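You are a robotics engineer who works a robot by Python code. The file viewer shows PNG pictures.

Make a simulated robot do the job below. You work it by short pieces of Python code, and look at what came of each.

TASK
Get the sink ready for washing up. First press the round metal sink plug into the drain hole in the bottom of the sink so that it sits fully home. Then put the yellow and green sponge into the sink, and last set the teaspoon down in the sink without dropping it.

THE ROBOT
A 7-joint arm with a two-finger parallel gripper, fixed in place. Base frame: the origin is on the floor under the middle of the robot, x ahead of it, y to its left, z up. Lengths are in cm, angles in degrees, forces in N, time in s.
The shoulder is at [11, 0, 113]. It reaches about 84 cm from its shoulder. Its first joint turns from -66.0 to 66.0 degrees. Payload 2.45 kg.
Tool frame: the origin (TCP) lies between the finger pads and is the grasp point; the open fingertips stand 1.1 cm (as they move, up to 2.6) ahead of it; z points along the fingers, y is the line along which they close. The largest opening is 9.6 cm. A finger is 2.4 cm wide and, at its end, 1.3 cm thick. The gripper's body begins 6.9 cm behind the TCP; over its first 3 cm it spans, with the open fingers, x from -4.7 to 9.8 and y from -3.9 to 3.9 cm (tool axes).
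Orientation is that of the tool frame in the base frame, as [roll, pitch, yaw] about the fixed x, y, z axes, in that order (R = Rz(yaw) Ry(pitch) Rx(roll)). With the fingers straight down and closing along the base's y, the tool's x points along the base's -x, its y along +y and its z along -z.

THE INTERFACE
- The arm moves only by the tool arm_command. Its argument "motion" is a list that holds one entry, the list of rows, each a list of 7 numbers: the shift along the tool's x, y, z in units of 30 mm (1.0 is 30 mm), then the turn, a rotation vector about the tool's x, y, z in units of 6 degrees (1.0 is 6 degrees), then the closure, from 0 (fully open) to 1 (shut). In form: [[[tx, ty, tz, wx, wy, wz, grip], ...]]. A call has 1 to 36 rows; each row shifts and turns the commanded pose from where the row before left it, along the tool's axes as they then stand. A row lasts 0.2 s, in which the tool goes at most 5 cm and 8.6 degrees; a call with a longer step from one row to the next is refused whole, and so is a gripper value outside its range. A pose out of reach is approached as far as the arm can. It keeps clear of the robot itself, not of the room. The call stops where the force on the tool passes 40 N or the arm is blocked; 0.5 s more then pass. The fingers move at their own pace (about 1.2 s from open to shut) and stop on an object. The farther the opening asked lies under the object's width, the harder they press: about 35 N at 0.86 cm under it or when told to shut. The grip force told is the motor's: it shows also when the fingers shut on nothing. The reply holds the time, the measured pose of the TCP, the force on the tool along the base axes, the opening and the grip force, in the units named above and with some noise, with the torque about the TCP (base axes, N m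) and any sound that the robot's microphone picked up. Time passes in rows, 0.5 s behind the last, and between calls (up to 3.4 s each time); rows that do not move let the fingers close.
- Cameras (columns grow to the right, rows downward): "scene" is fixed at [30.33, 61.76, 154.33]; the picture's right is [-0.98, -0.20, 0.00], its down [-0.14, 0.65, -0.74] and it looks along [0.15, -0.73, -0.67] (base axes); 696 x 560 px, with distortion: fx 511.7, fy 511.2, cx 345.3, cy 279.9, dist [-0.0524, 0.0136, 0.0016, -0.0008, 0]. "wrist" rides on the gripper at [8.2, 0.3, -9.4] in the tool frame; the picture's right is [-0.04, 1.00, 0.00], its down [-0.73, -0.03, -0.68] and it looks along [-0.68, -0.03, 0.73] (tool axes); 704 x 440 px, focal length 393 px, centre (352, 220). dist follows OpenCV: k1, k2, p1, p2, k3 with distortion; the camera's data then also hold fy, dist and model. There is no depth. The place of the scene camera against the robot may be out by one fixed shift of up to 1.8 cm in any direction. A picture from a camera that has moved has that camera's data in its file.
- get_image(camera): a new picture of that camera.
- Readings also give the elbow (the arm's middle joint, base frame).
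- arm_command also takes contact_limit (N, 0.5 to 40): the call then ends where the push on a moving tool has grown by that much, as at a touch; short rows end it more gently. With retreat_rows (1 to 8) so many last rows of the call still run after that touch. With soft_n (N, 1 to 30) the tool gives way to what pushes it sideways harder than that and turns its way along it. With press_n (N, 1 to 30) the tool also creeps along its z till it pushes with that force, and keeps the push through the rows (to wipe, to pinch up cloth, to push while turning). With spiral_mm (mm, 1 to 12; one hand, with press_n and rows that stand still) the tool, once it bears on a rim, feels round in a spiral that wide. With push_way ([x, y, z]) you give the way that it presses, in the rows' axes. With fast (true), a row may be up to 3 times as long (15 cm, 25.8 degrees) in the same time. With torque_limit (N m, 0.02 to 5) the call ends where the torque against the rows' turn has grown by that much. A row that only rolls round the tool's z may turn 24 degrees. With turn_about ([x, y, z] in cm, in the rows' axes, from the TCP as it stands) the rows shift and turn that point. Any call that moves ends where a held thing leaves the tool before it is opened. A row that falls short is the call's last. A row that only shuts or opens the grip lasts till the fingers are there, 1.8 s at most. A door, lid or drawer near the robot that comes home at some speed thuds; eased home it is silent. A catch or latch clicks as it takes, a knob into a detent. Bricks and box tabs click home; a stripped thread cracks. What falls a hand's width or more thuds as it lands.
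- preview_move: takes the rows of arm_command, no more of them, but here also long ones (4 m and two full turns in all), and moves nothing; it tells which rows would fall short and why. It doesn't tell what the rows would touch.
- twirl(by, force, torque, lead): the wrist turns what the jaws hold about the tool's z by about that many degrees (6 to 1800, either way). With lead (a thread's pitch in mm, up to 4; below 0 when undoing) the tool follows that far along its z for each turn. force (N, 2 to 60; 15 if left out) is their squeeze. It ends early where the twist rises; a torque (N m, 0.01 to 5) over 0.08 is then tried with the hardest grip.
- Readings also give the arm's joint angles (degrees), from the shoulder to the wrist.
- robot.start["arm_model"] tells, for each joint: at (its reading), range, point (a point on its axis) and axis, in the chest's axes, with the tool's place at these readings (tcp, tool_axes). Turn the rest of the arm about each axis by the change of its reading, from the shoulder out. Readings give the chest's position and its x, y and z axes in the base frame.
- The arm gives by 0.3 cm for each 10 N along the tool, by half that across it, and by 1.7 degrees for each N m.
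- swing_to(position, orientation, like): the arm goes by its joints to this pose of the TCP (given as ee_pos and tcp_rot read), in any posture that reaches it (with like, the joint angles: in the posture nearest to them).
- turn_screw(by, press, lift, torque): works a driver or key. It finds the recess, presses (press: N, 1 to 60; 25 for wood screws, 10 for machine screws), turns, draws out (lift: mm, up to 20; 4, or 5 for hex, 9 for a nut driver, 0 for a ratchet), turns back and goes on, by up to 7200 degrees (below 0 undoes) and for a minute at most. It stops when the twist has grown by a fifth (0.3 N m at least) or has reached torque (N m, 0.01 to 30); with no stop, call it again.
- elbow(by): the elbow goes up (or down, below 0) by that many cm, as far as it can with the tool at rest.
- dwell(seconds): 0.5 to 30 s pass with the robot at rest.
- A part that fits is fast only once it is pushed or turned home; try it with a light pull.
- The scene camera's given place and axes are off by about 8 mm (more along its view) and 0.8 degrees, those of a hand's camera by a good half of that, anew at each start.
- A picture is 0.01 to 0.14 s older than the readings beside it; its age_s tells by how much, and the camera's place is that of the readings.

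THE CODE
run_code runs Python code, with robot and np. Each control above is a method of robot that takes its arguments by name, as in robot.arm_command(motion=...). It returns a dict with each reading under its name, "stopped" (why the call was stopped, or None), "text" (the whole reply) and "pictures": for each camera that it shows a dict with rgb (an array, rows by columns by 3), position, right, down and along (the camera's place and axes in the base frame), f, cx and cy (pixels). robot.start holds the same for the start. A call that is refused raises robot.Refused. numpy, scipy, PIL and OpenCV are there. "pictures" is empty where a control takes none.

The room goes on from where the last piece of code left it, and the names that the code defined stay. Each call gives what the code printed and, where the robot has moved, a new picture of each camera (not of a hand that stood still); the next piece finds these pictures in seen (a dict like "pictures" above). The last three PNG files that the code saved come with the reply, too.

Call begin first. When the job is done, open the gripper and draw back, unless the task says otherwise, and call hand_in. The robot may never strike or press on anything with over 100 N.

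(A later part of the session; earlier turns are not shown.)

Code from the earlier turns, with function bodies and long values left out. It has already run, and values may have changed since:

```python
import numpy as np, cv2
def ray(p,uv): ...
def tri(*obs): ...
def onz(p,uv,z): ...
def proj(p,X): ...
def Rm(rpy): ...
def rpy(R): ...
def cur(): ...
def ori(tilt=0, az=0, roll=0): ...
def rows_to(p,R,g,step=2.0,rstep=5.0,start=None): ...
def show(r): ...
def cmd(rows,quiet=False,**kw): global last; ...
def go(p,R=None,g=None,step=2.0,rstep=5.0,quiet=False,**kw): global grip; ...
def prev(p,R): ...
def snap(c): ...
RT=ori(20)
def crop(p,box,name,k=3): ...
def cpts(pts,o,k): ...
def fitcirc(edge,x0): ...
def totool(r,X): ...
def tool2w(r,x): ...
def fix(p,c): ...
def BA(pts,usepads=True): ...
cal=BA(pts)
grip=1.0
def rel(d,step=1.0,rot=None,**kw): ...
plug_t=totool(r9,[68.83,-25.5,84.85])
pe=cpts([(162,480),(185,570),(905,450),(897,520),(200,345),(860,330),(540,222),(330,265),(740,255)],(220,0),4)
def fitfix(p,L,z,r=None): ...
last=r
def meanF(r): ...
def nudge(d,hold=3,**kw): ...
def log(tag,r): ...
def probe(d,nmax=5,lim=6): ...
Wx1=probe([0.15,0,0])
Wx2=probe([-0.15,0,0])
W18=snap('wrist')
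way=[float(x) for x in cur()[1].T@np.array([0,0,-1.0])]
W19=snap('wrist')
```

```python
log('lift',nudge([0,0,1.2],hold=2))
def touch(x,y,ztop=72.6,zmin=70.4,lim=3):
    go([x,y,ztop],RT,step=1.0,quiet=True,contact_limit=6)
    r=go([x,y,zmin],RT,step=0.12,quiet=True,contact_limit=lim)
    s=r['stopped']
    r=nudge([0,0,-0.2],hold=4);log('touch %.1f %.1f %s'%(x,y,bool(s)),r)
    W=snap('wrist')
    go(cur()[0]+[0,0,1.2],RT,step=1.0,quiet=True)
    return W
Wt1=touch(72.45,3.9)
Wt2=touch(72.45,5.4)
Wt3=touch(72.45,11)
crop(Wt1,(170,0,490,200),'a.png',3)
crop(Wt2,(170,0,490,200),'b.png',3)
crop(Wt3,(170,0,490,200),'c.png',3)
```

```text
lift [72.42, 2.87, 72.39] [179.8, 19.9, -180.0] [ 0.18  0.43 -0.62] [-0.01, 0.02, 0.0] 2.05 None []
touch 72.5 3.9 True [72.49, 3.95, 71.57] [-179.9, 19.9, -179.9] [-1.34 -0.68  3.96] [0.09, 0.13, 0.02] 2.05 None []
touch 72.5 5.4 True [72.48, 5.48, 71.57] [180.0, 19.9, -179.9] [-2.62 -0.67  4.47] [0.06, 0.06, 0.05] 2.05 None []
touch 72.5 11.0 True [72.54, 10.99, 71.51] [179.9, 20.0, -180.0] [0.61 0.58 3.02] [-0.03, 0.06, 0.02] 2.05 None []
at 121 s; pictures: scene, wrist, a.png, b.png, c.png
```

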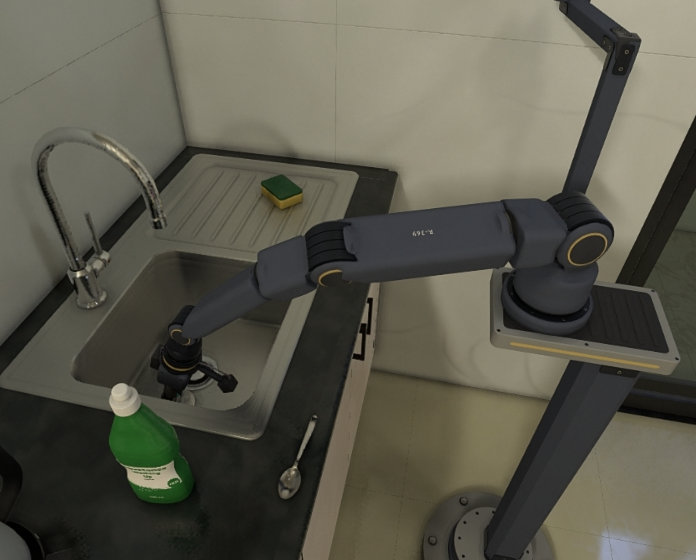

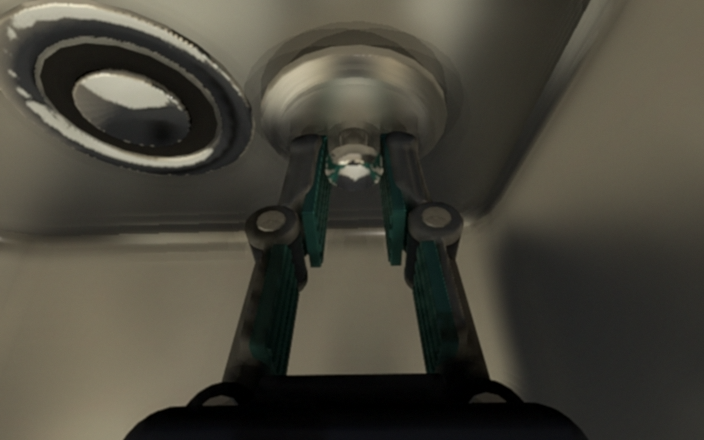

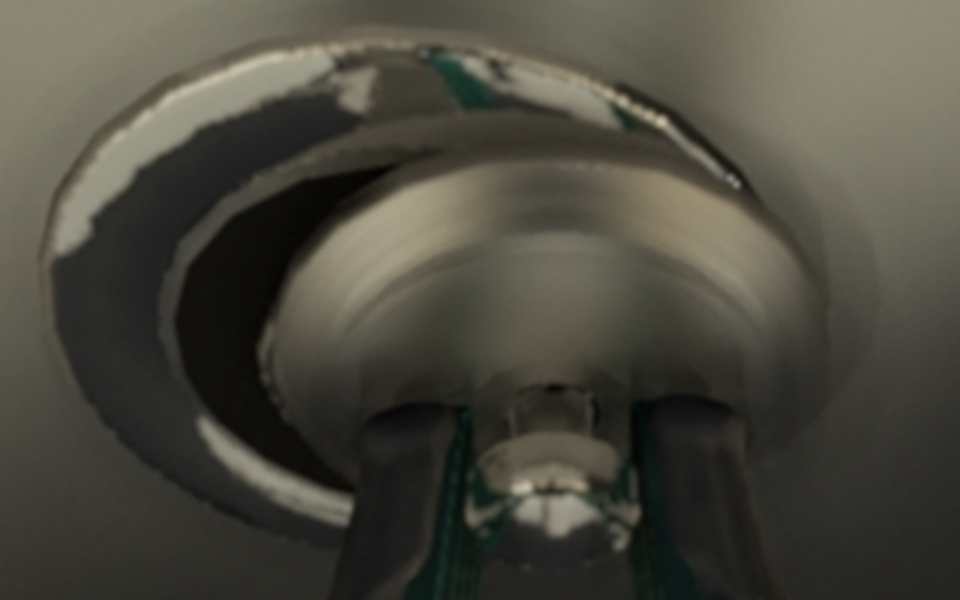

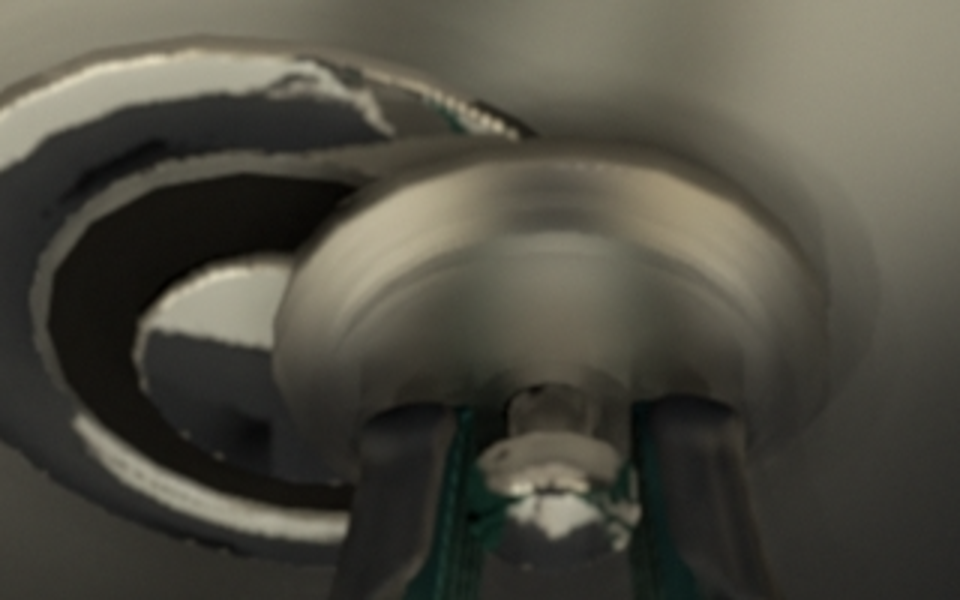

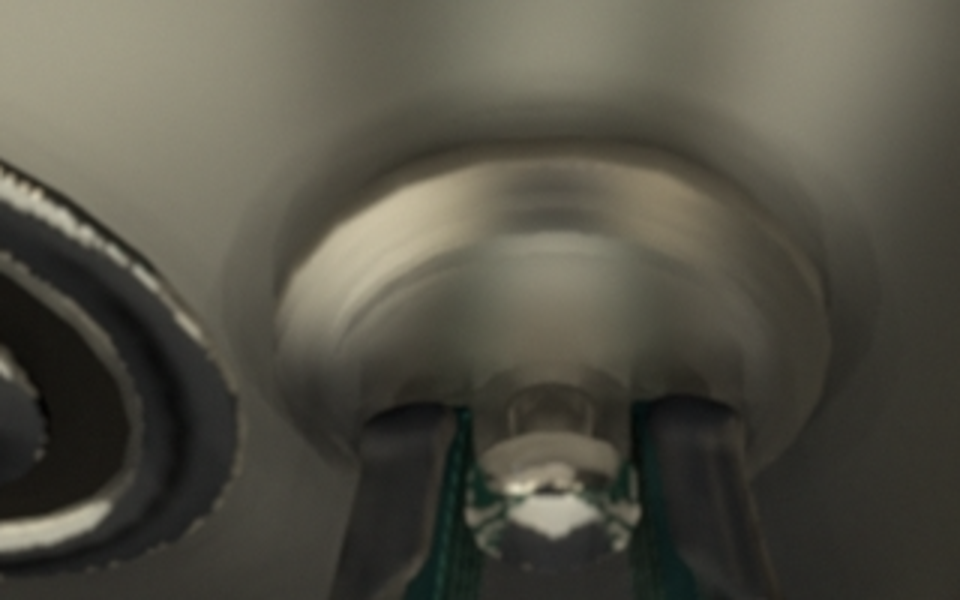

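```python
go([72.47,2.42,72.6],RT,step=1.0,quiet=True,contact_limit=6)
go([72.47,2.42,72.3],RT,step=1.0,quiet=True,contact_limit=6)
r=go([72.47,2.42,70.8],RT,step=0.12,quiet=True,contact_limit=3)
log('t',nudge([0,0,-0.1],hold=3))
def avg(c,n=6):
    L=[snap(c) for _ in range(n)];p=dict(L[-1]);p['rgb']=np.mean([q['rgb'] for q in L],0).round().astype(np.uint8);return p
W20=avg('wrist',3);S20=avg('scene',6);r20=dict(last)
def cropb(p,box,name,k=3,gain=1.8):
    q=dict(p);q['rgb']=np.clip(255*(p['rgb']/255.*gain)**0.8,0,255).astype(np.uint8);crop(q,box,name,k)
cropb(W20,(220,0,490,200),'a.png',4,1.3)
cropb(S20,(166,348,226,398),'b.png',18,1.6)
```

```text
t [72.57, 2.55, 71.53] [180.0, 20.0, 179.9] [-0.22  0.29  2.32] [-0.03, 0.03, -0.04] 2.05 None []
at 129 s; pictures: scene, wrist, a.png, b.png
```

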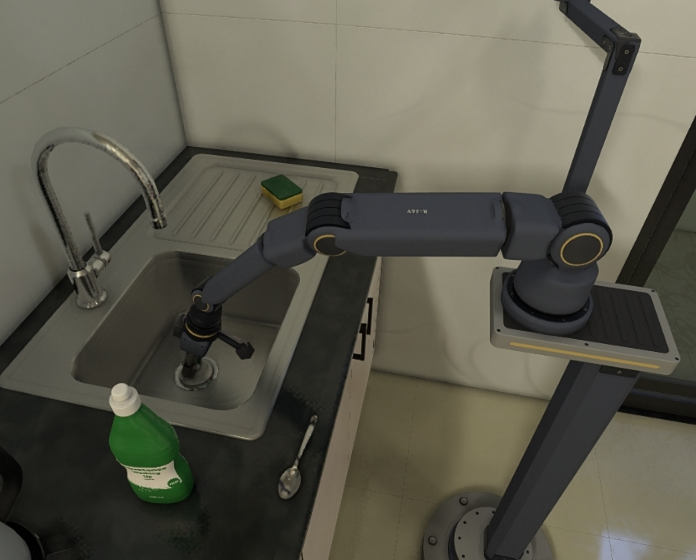

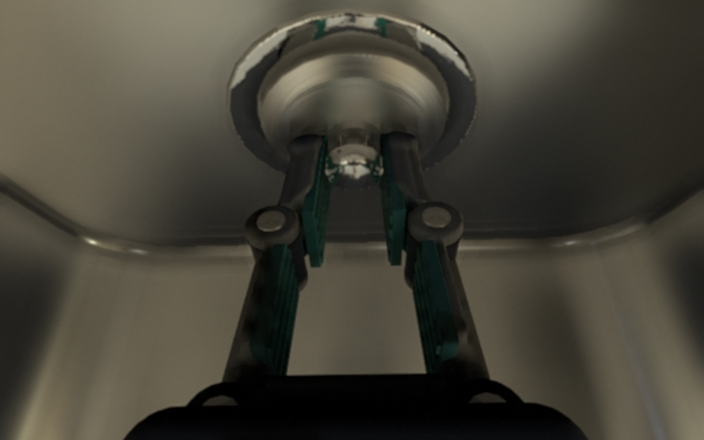

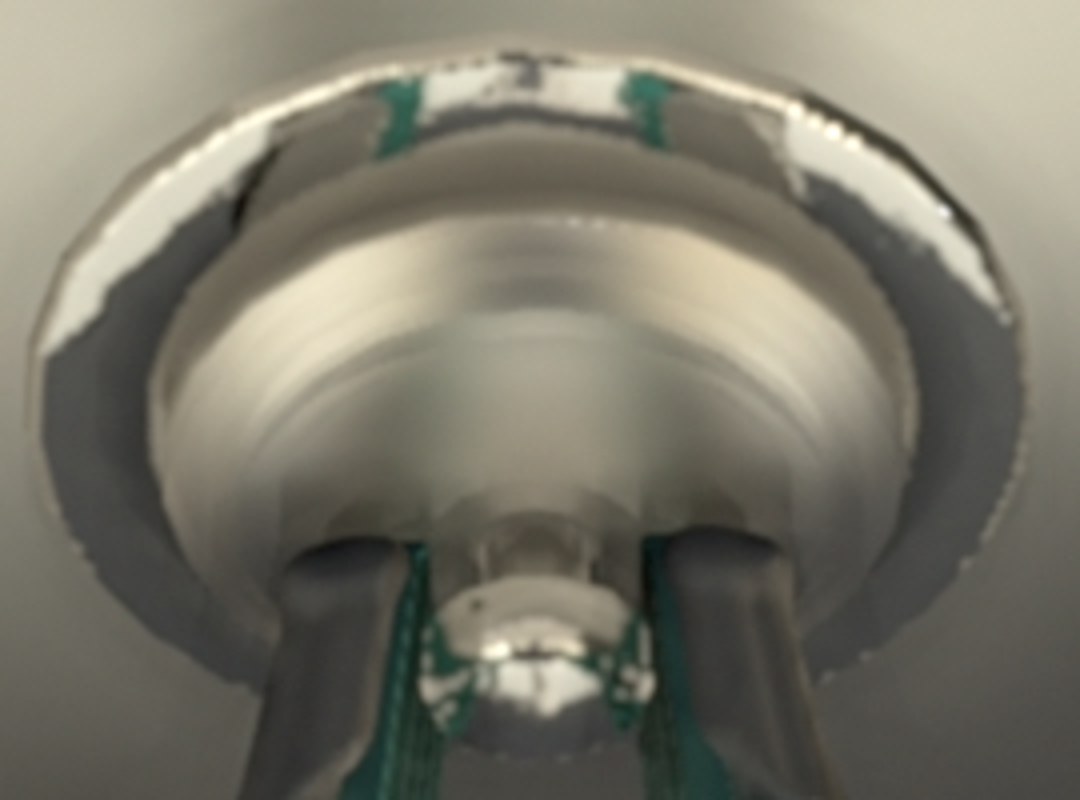

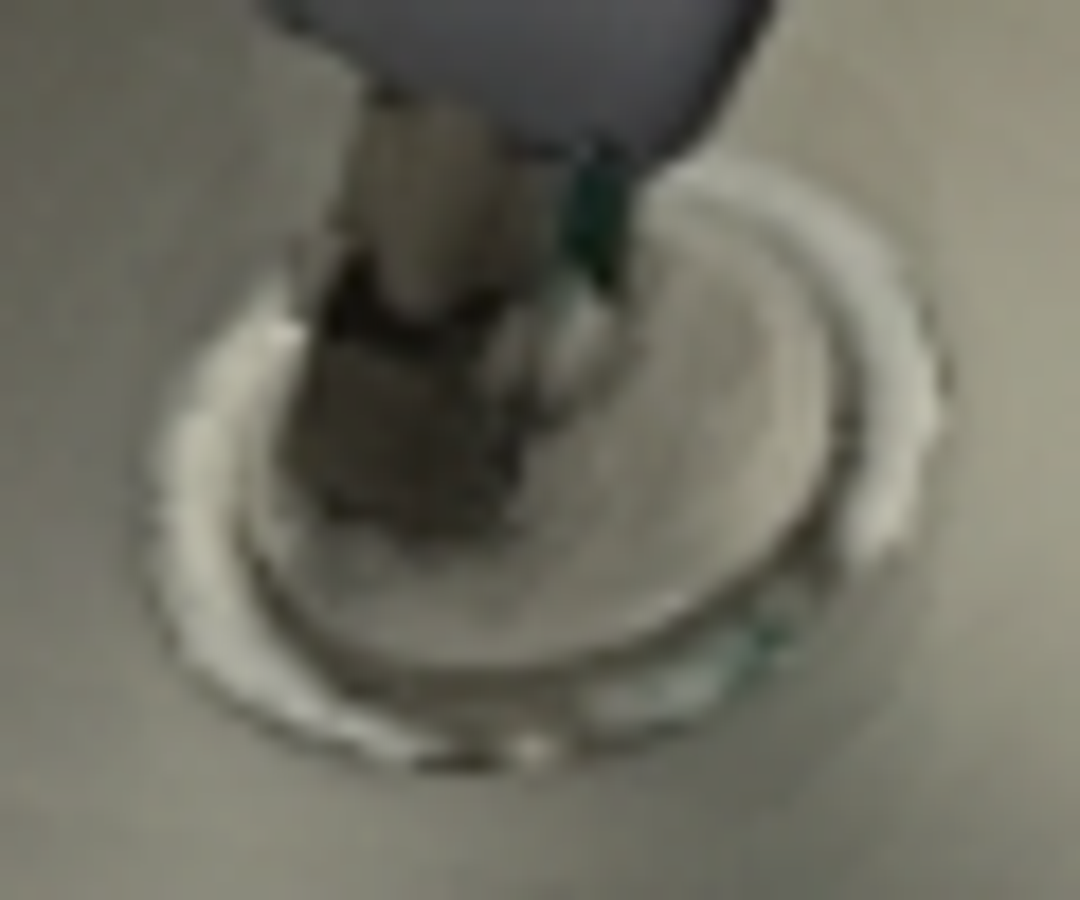

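```python
C=fix(W20,cal)
do=cpts([(28,400),(55,275),(120,180),(230,103),(370,54),(520,35),(670,48),(810,92),(930,172),(1005,278),(1028,400),(1003,520),(935,610),(830,680),(85,555),(150,635),(250,692)],(220,0),4)
print('flange',fitfix(C,do,67.7),fitfix(C,do,67.7,4.58));print('plug',fitfix(C,pe,68.12),fitfix(C,pe,68.12,3.43))
so=cpts([(148,540),(170,640),(250,715),(450,772),(620,745),(790,665),(900,540),(945,400),(900,265),(800,180),(700,150),(175,400),(270,275)],(166,348),18)
sp=cpts([(240,480),(265,570),(350,645),(480,672),(620,645),(750,560),(825,450),(830,350),(780,255),(680,207)],(166,348),18)
print('scene flange',fitfix(S20,so,67.7),'plug',fitfix(S20,sp,68.15))
for i in range(9):
    r=nudge([-0.02,0,-0.18],hold=4);log(i,r)
    if meanF(r)[2]>31 or r['stopped']: break
W21=snap('wrist')
cropb(W21,(220,0,490,200),'a.png',4,1.3)
```

```text
flange (array([72.78,  2.4 ,  4.6 ]), np.float64(0.08761039807463611)) (array([72.72,  2.4 , 67.75]), np.float64(0.08772498615693625))
plug (array([72.71,  2.41,  3.41]), np.float64(0.06495595303621204)) (array([72.79,  2.41, 68.06]), np.float64(0.0651694842697319))
scene flange (array([74.98,  2.44,  4.63]), np.float64(0.06118849540311011)) plug (array([74.94,  2.49,  3.46]), np.float64(0.04169505415362895))
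0 [72.57, 2.56, 71.52] [180.0, 20.0, 179.9] [-0.89  0.18  4.73] [-0.13, 0.13, -0.01] 2.05 None []
1 [72.57, 2.56, 71.52] [180.0, 20.0, 179.9] [-3.17  0.05  9.07] [-0.14, 0.06, -0.09] 2.05 None []
2 [72.57, 2.56, 71.52] [179.9, 20.0, 179.9] [-2.94  0.32 12.46] [-0.11, 0.13, -0.05] 2.05 None []
3 [72.57, 2.56, 71.52] [179.8, 20.1, 179.9] [-4.88  0.47 16.97] [-0.04, 0.21, -0.08] 2.05 None []
4 [72.57, 2.56, 71.52] [179.8, 20.1, 179.9] [-6.72 -0.01 21.59] [-0.07, 0.17, -0.06] 2.05 None []
5 [72.57, 2.56, 71.52] [179.8, 20.1, 179.9] [-8.81  0.05 25.86] [-0.03, 0.22, -0.05] 2.05 None []
6 [72.57, 2.56, 71.52] [179.8, 20.1, 179.9] [-9.79 -0.09 28.02] [-0.07, 0.26, -0.04] 2.05 None []
7 [72.57, 2.55, 71.52] [179.8, 20.1, 179.9] [-8.53  0.02 31.34] [-0.06, 0.34, -0.07] 2.05 None []
at 138 s; pictures: scene, wrist, a.png
```

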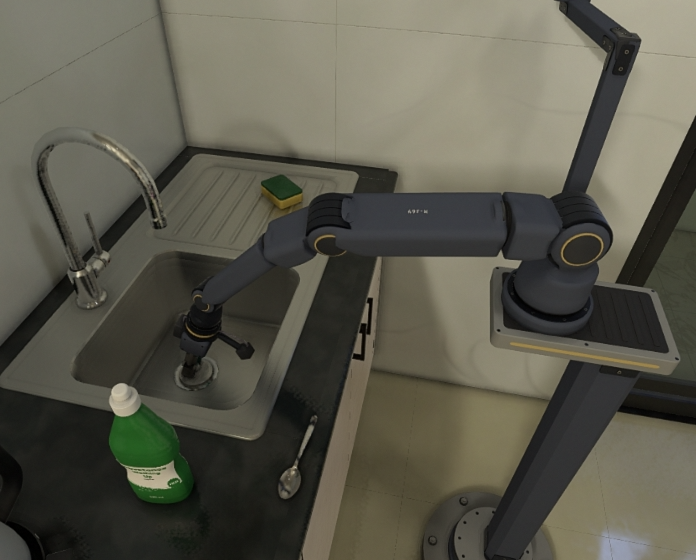

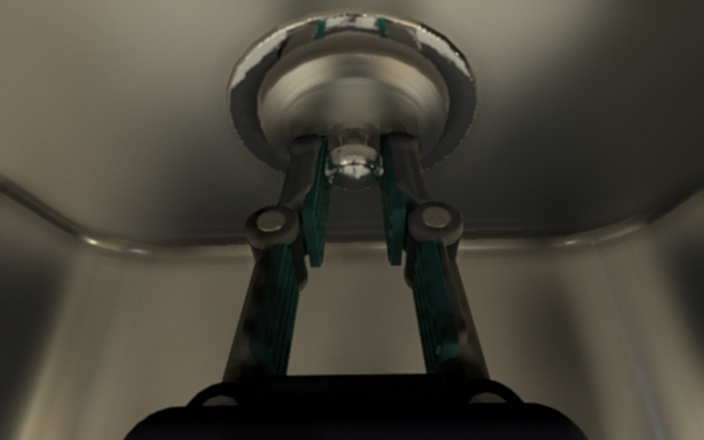

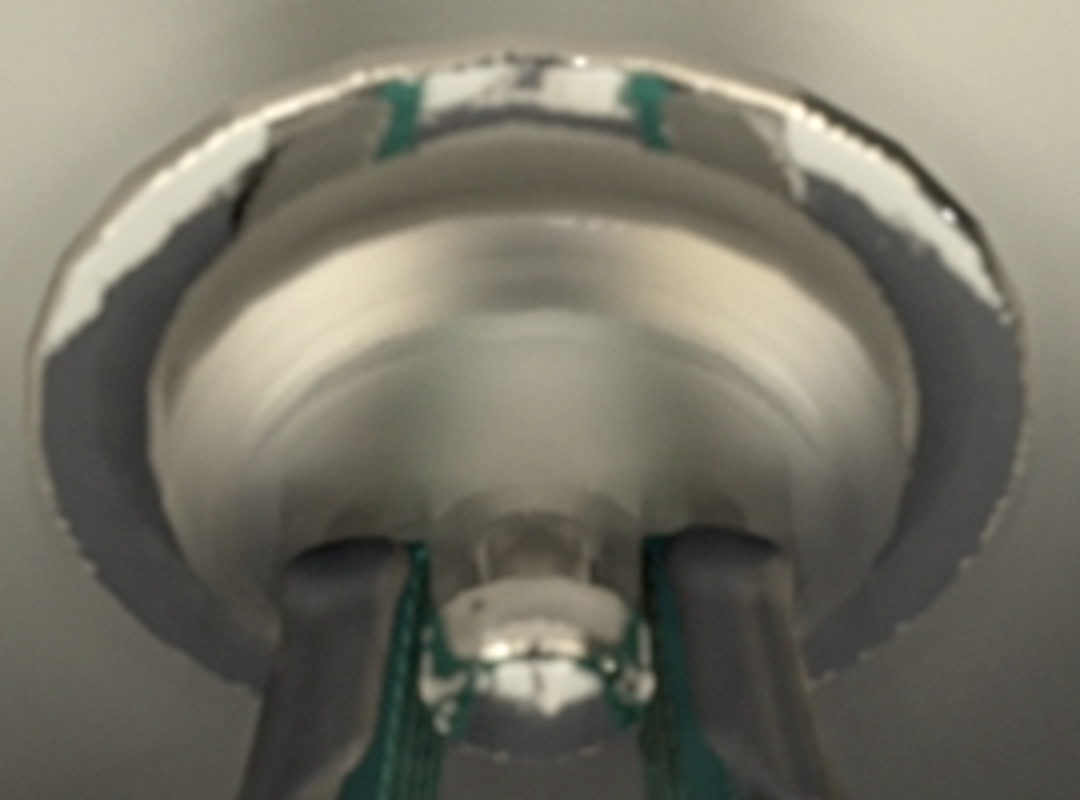

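```python
r=robot.dwell(seconds=1.0);last=r;log('hold',r)
log('up',nudge([0.12,0,1.1],hold=4))
for i in range(5):
    r=nudge([0.01,0,0.15],hold=4);log(i,r)
    if meanF(r)[2]<-3 or r['stopped']: break
W22=snap('wrist')
cropb(W22,(220,0,490,200),'a.png',4,1.3)
```

```text
hold [72.57, 2.55, 71.52] [179.8, 20.1, 179.9] [-8.72  0.04 31.47] [-0.08, 0.32, -0.1] 2.05 None []
up [72.57, 2.55, 71.52] [179.8, 20.1, 179.9] [-1.48  0.42  8.1 ] [-0.03, 0.05, -0.07] 2.05 None []
0 [72.57, 2.56, 71.52] [179.8, 20.1, 179.9] [-2.98  0.15  7.26] [-0.06, -0.05, -0.05] 2.05 None []
1 [72.58, 2.53, 71.52] [179.9, 20.0, -179.9] [-1.07  1.85  3.09] [-0.01, -0.03, 0.02] 2.05 None []
2 [72.46, 2.45, 71.55] [179.8, 20.0, 180.0] [-0.3   0.03  0.36] [0.0, 0.01, 0.02] 2.05 None []
3 [72.5, 2.27, 71.73] [179.8, 20.0, 180.0] [ 0.07 -0.42 -0.4 ] [0.04, 0.01, -0.02] 2.05 None []
4 [72.39, 2.36, 71.95] [179.8, 20.0, 180.0] [-0.09  0.44 -0.66] [0.01, 0.01, 0.05] 2.05 None []
at 146 s; pictures: scene, wrist, a.png
```

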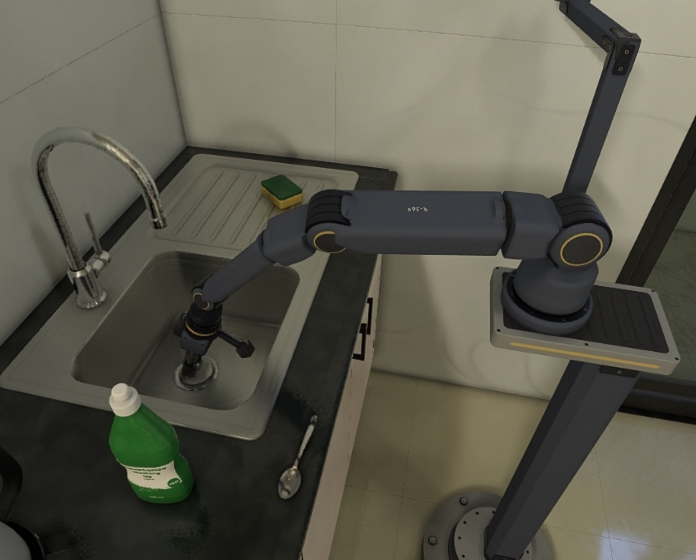

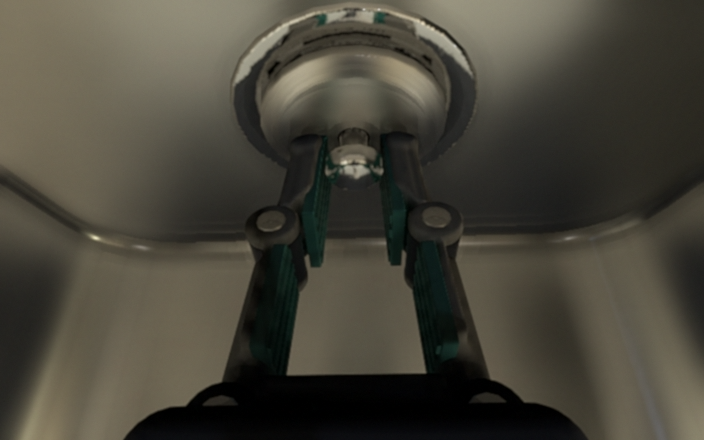

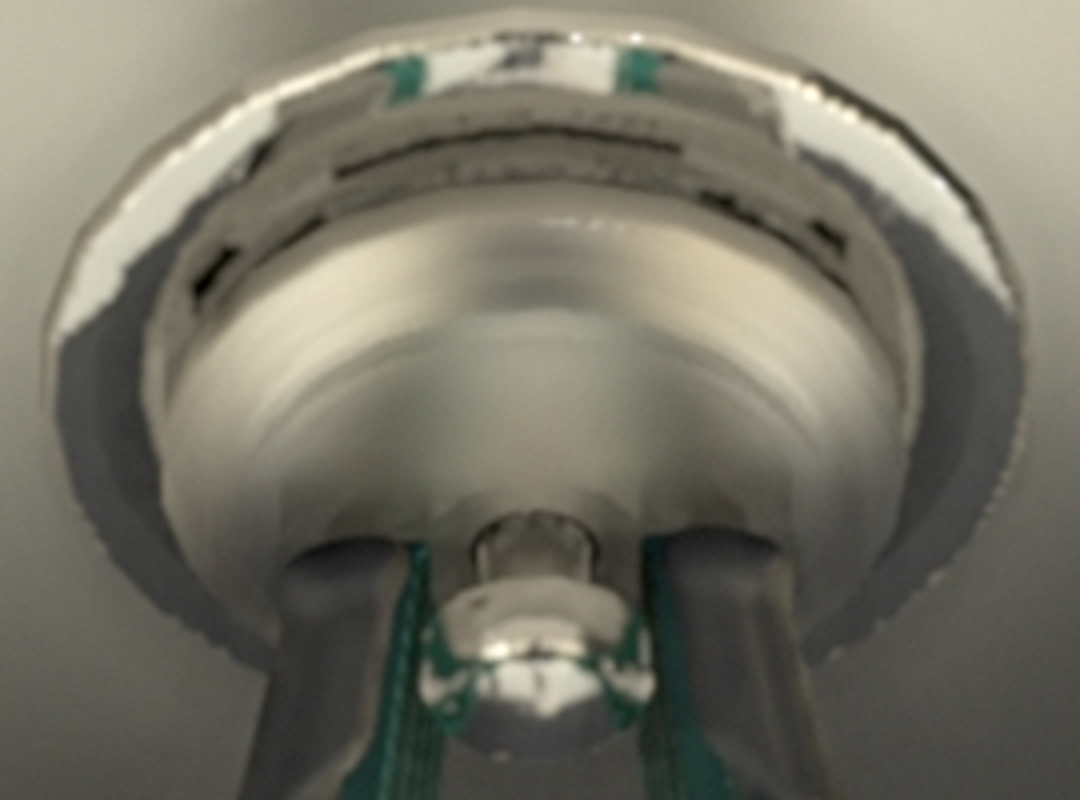

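```python
nudge([0,0.05,0],hold=2)
for i in range(6):
    r=nudge([0,0,-0.12],hold=4);log(i,r)
    if meanF(r)[2]>1.2: break
W23=snap('wrist');r23=dict(last)
cropb(W23,(220,0,490,200),'a.png',4,1.3)
```

```text
0 [72.41, 2.4, 71.81] [179.8, 20.0, 180.0] [ 0.05  0.11 -0.23] [-0.02, -0.01, 0.01] 2.05 None []
1 [72.52, 2.5, 71.71] [179.8, 20.0, 180.0] [ 0.05  0.11 -0.61] [-0.01, -0.01, -0.01] 2.05 None []
2 [72.37, 2.4, 71.58] [179.8, 20.0, 180.0] [-0.04 -0.14 -0.16] [-0.07, 0.0, 0.03] 2.05 None []
3 [72.36, 2.41, 71.57] [180.0, 20.0, 180.0] [-0.73  0.15  2.39] [-0.08, 0.0, -0.04] 2.05 None []
at 151 s; pictures: scene, wrist, a.png
```

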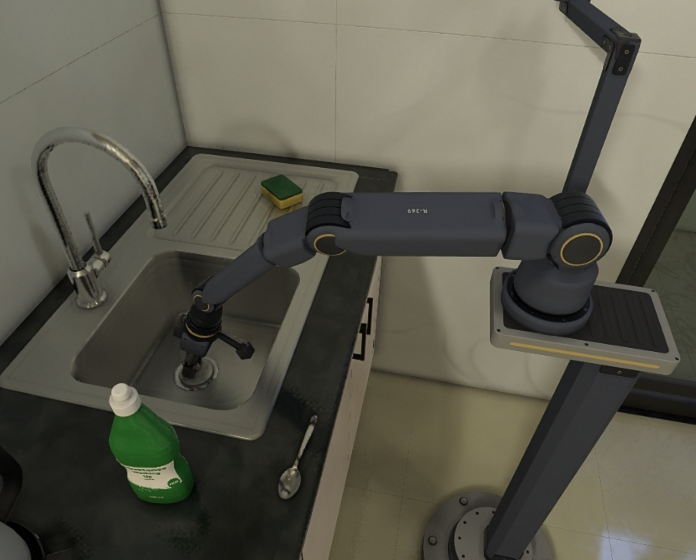

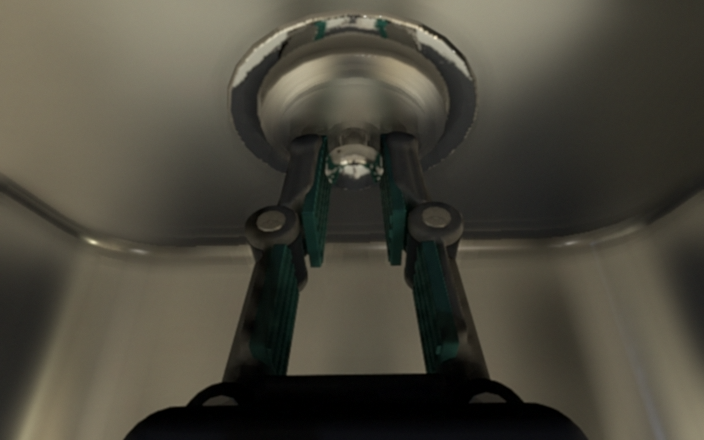

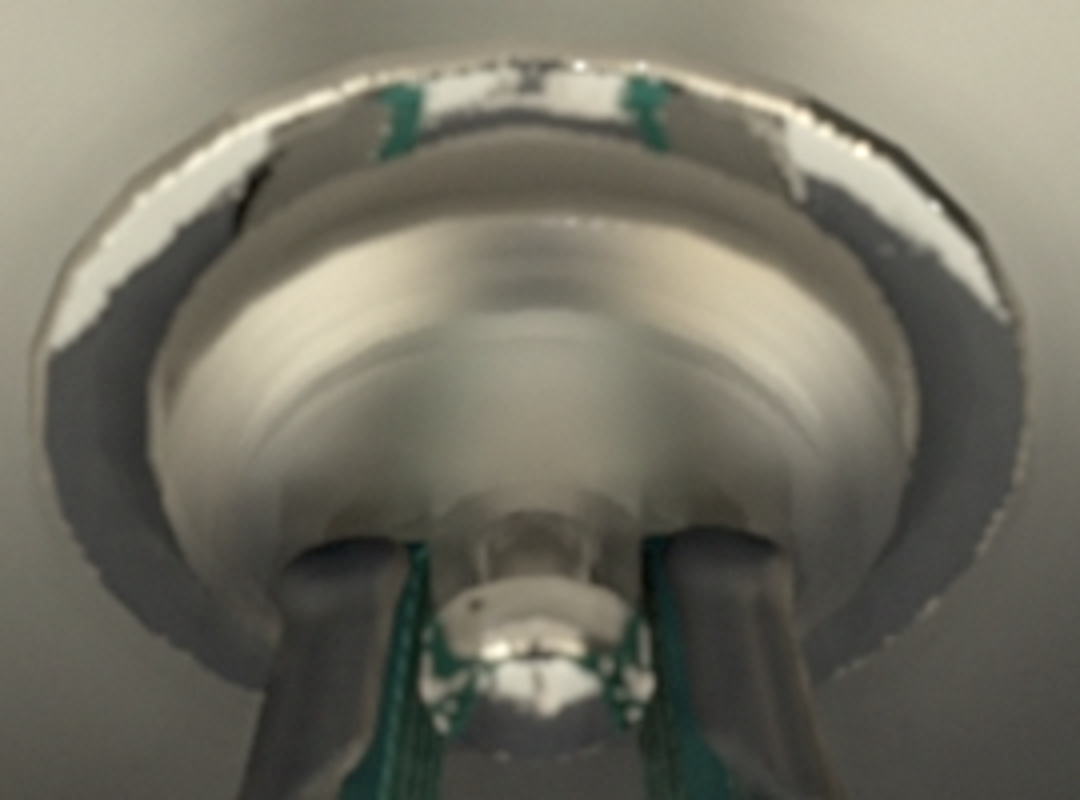

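```python
nudge([0,0,0.25],hold=2);nudge([0.09,0,0],hold=2)
log('down',nudge([0,0,-0.22],hold=4))
W24=snap('wrist');r24=dict(last)
grip=0.62
log('open',cmd([[0,0,0,0,0,0,grip]]*3,quiet=True))
W25=snap('wrist')
rel([-1.0,0,2.8],step=0.7)
W26=avg('wrist',3);S26=avg('scene',4);r26=dict(last)
cropb(W24,(220,0,490,200),'a.png',4,1.3)
cropb(W25,(220,0,490,200),'b.png',4,1.3)
cropb(W26,(220,0,490,200),'c.png',4,1.3)
```

```text
down [72.55, 2.4, 71.61] [179.8, 20.0, 179.8] [-0.95  0.2   1.25] [-0.06, -0.03, -0.03] 2.05 None []
open [72.55, 2.35, 71.56] [179.9, 19.9, 179.9] [-0.67  0.62  2.02] [-0.03, 0.03, -0.03] 3.66 None []
t 155.9 pos [71.57, 2.48, 74.17] rot [179.9, 20.0, 179.9] F [-0.8, 1.2, -0.3] T [0.0, 0.04, -0.01] w 3.66 ff 0.0 stopped None
   q [-9.8, 80.9, -14.1, 60.8, 30.8, 21.1, -17.2] elbow [42.73, 4.58, 115.16]
   > joints allow a turn about the tool's z of: [210.0, -210.0]
at 156 s; pictures: scene, wrist, a.png, b.png, c.png
```

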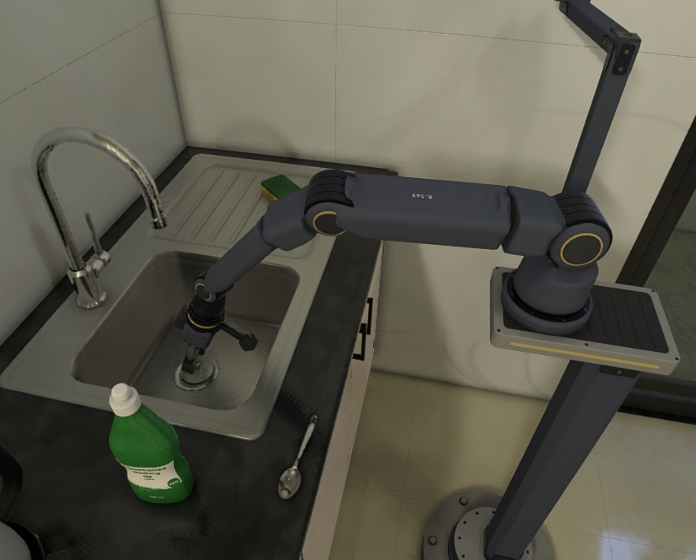

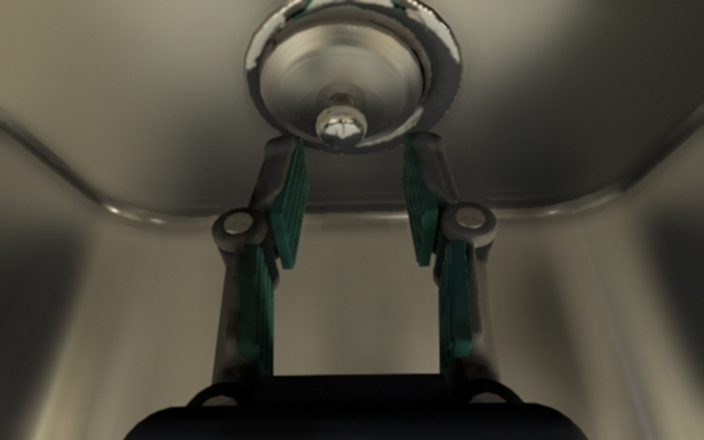

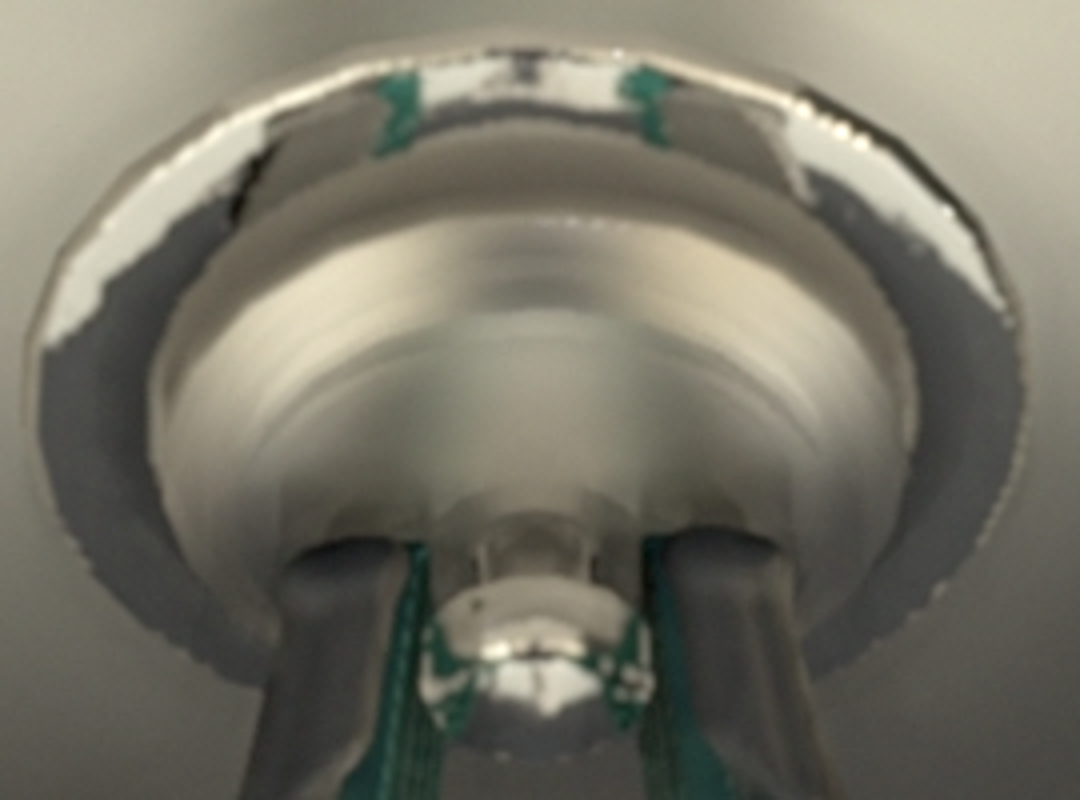

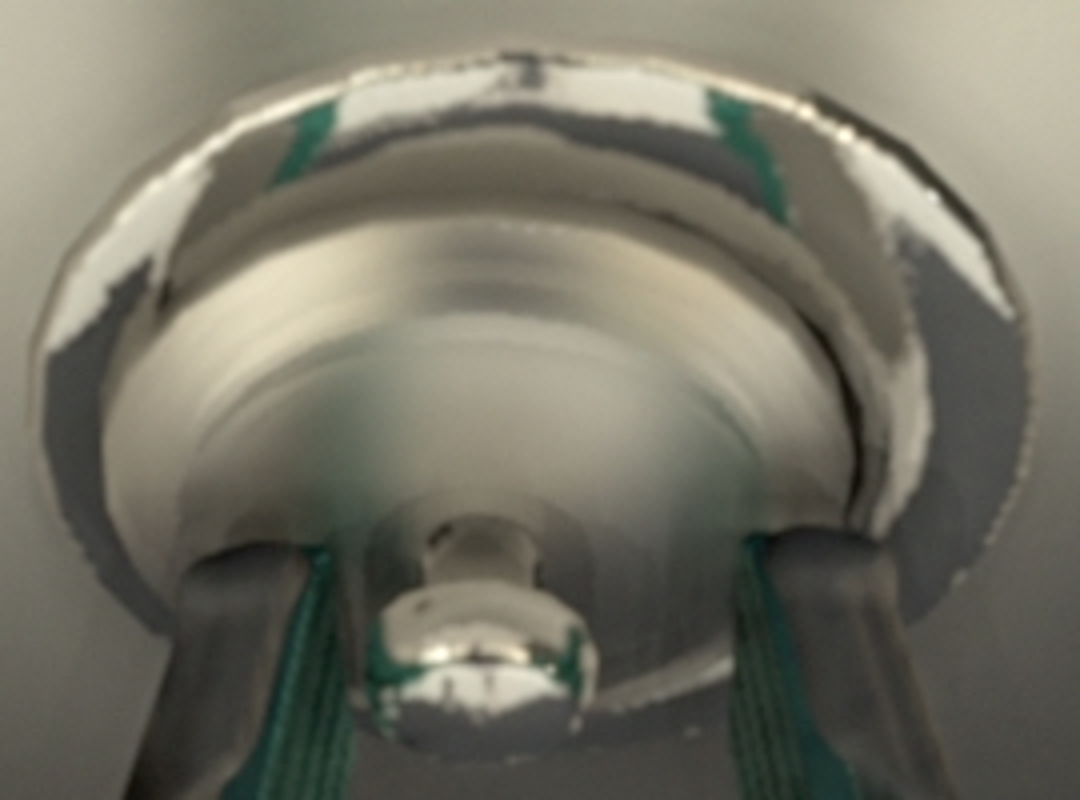

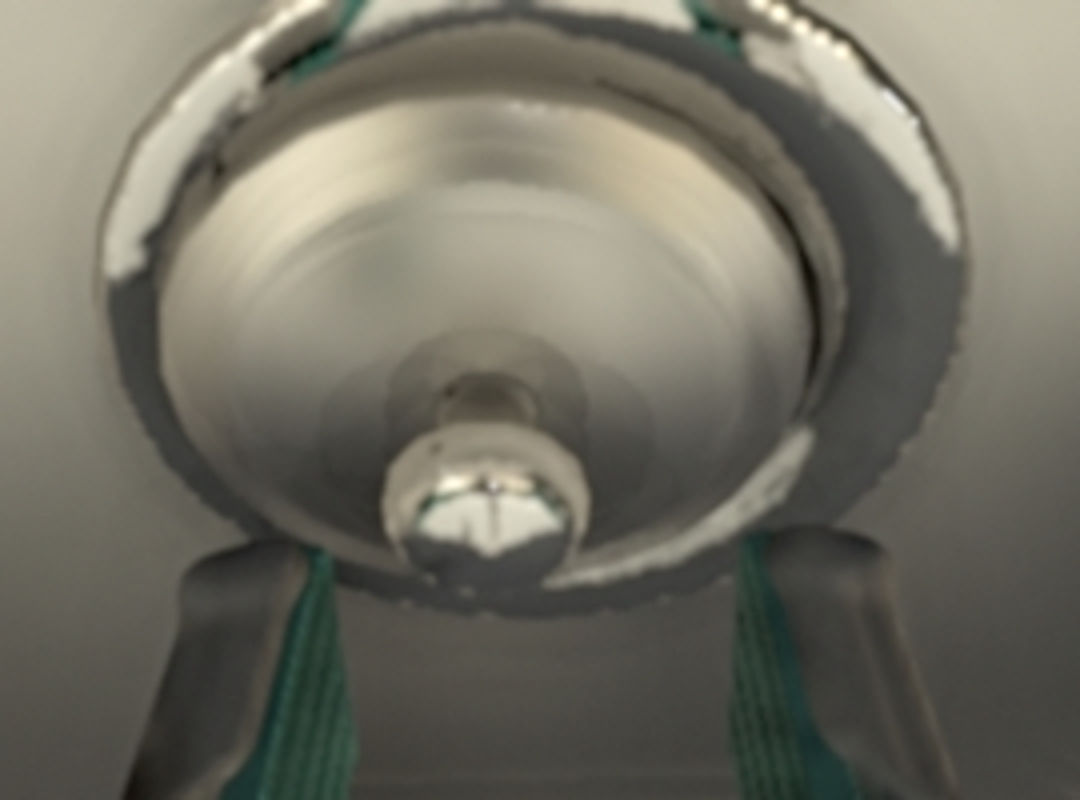

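```python
def slide(d,step=0.5,hold=3,**kw):
    d=np.array(d,float);n=int(max(1,np.ceil(np.linalg.norm(d)/step)))
    _,R=cur();v=R.T@d/3/n
    return cmd([[*map(float,v),0,0,0,grip]]*n+[[0,0,0,0,0,0,grip]]*hold,quiet=True,**kw)
log('side',slide([0.4,-0.5,-1.0]))
log('down',slide([0.6,0,-1.5],step=0.3,contact_limit=3))
W27=snap('wrist')
grip=0.75;log('near',cmd([[0,0,0,0,0,0,grip]]*4,quiet=True))
W28=snap('wrist')
cropb(W27,(220,0,490,200),'a.png',4,1.3)
cropb(W28,(220,0,490,200),'b.png',4,1.3)
```

```text
side [71.96, 1.99, 73.23] [179.9, 20.0, 179.9] [0.01 0.2  0.26] [0.01, 0.0, -0.01] 3.66 None []
down [72.69, 2.03, 71.73] [179.9, 20.0, 179.9] [ 0.03  0.16 -0.45] [0.0, -0.01, 0.03] 3.66 None []
near [72.69, 2.03, 71.73] [179.9, 20.0, 179.9] [0.01 0.26 0.03] [0.01, 0.04, 0.01] 2.35 None []
at 161 s; pictures: scene, wrist, a.png, b.png
```

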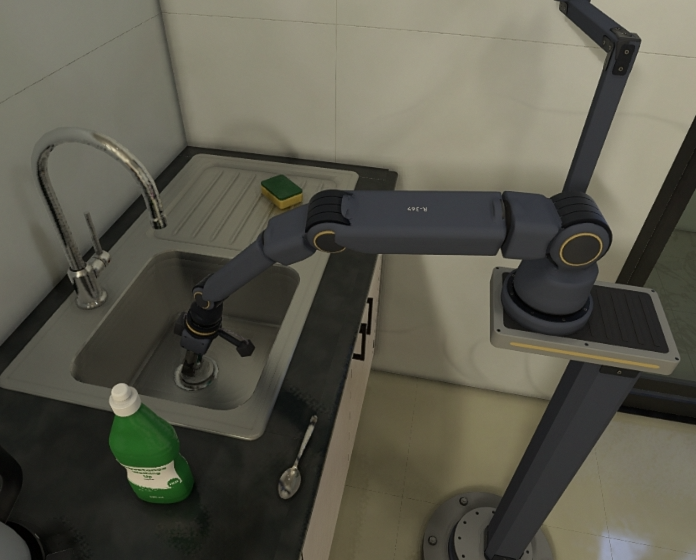

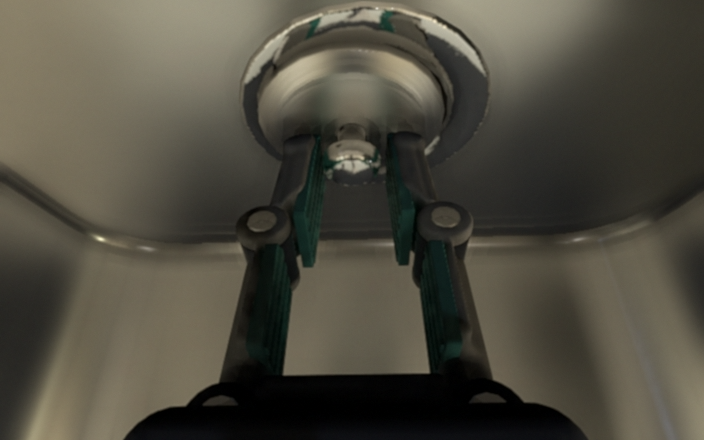

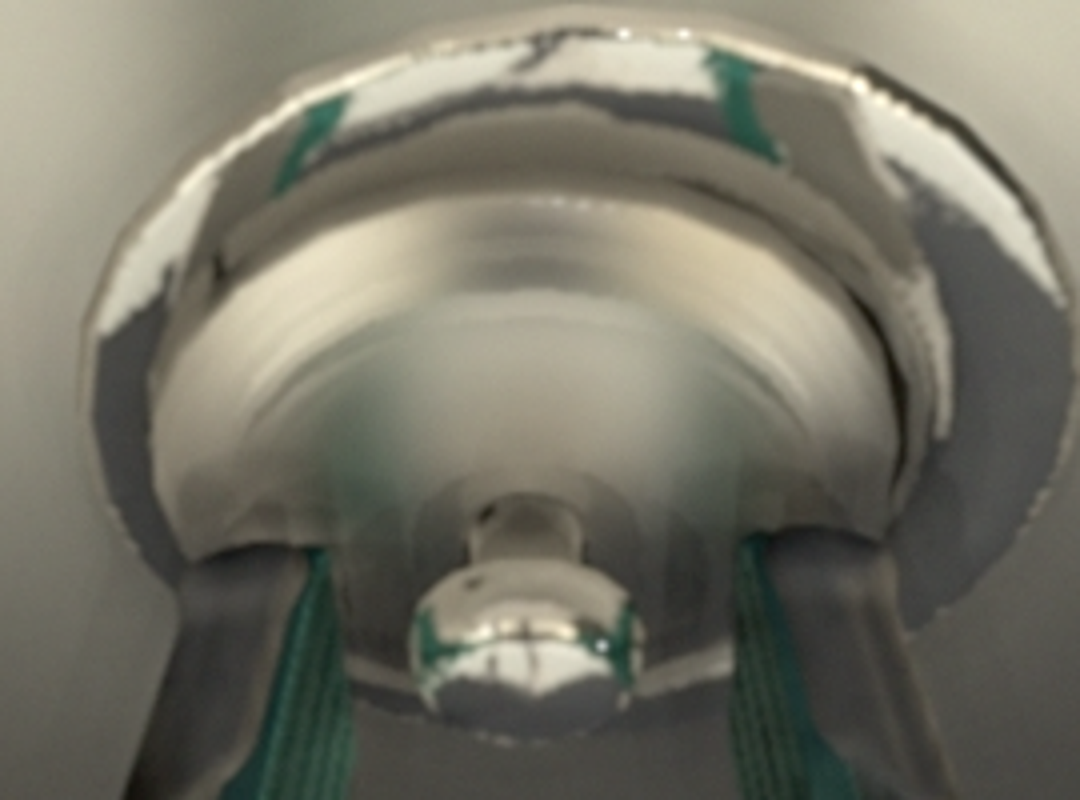

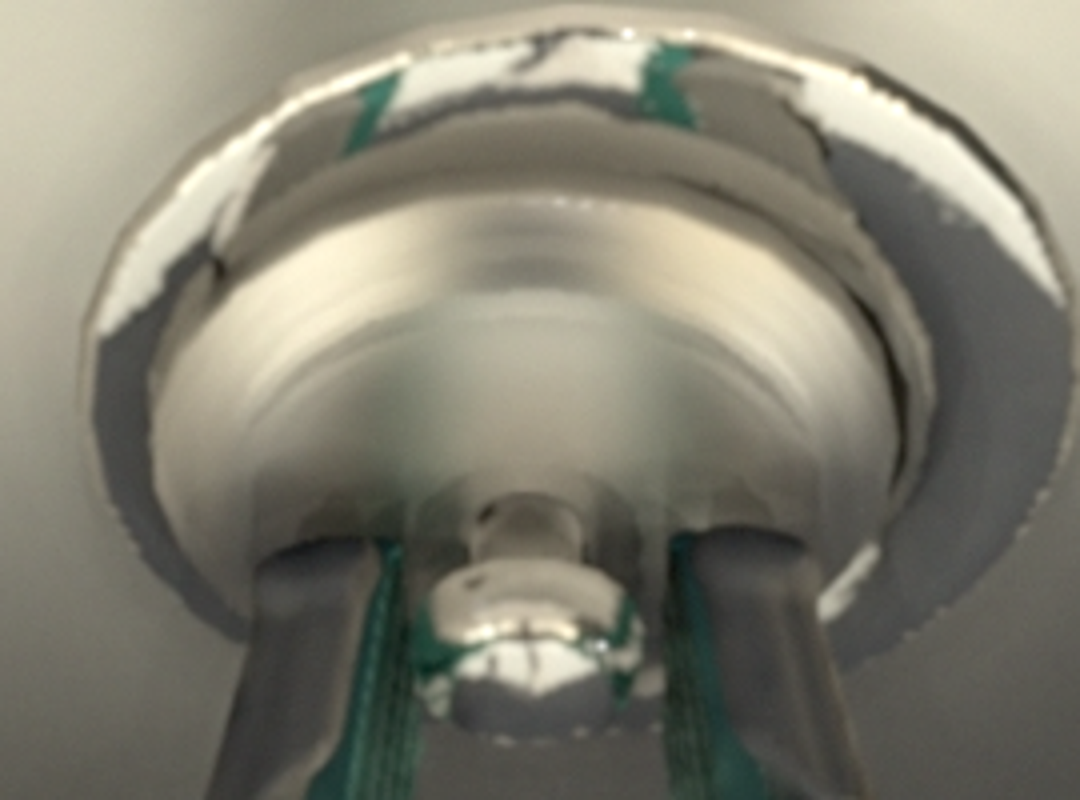

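```python
nudge([0,-0.06,0],hold=2)
grip=1.0;log('shut',cmd([[0,0,0,0,0,0,grip]]*4,quiet=True))
W29=snap('wrist')
log('lift',slide([0,0,1.0],step=0.3))
log('aside',slide([0,-8.0,0],step=1.0))
r=slide([0,0,-1.6],step=0.12,hold=0,contact_limit=2.5);log('down',r)
log('rest',nudge([0,0,0],hold=3))
grip=0.62;log('open',cmd([[0,0,0,0,0,0,grip]]*3,quiet=True))
W30=snap('wrist');r30=dict(last)
log('up',slide([-0.5,0,3.0],step=0.7))
cropb(W29,(220,0,490,200),'a.png',3,1.3)
cropb(W30,(220,0,490,200),'b.png',3,1.3)
```

```text
shut [72.55, 1.87, 71.68] [179.9, 20.0, 179.9] [-0.12  0.27  0.08] [0.0, 0.01, -0.01] 2.04 None []
lift [72.73, 1.81, 72.81] [179.9, 20.0, 179.9] [-0.04 -0.09 -0.18] [0.05, -0.03, 0.02] 2.04 None []
aside [72.68, -6.25, 72.76] [179.9, 20.0, 179.9] [-0.27 -0.49 -0.2 ] [0.0, 0.0, 0.0] 2.04 None []
down [72.71, -6.18, 71.76] [179.9, 20.0, 179.9] [-0.5  0.2  0.7] [-0.02, 0.02, 0.02] 2.04 stopped in row 11: the force on the tool changed by as much as was asked; the commanded pose now lies on the row's line, as far along as the tool got ["stopped in row 11: the force on the tool changed by as much as was asked; the commanded pose now lies on the row's line, as far along as the tool got"]
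rest [72.72, -6.18, 71.76] [179.9, 20.0, 179.9] [-0.49  0.01  0.03] [0.0, -0.01, -0.01] 2.04 None []
open [72.72, -6.18, 71.76] [179.9, 20.0, 179.9] [-0.15  0.04  0.02] [0.0, -0.03, -0.01] 3.7 None []
up [72.08, -6.27, 74.74] [179.9, 20.0, 179.9] [ 0.23 -0.23 -0.28] [0.02, 0.03, -0.01] 3.7 None []
at 174 s; pictures: scene, wrist, a.png, b.png
```

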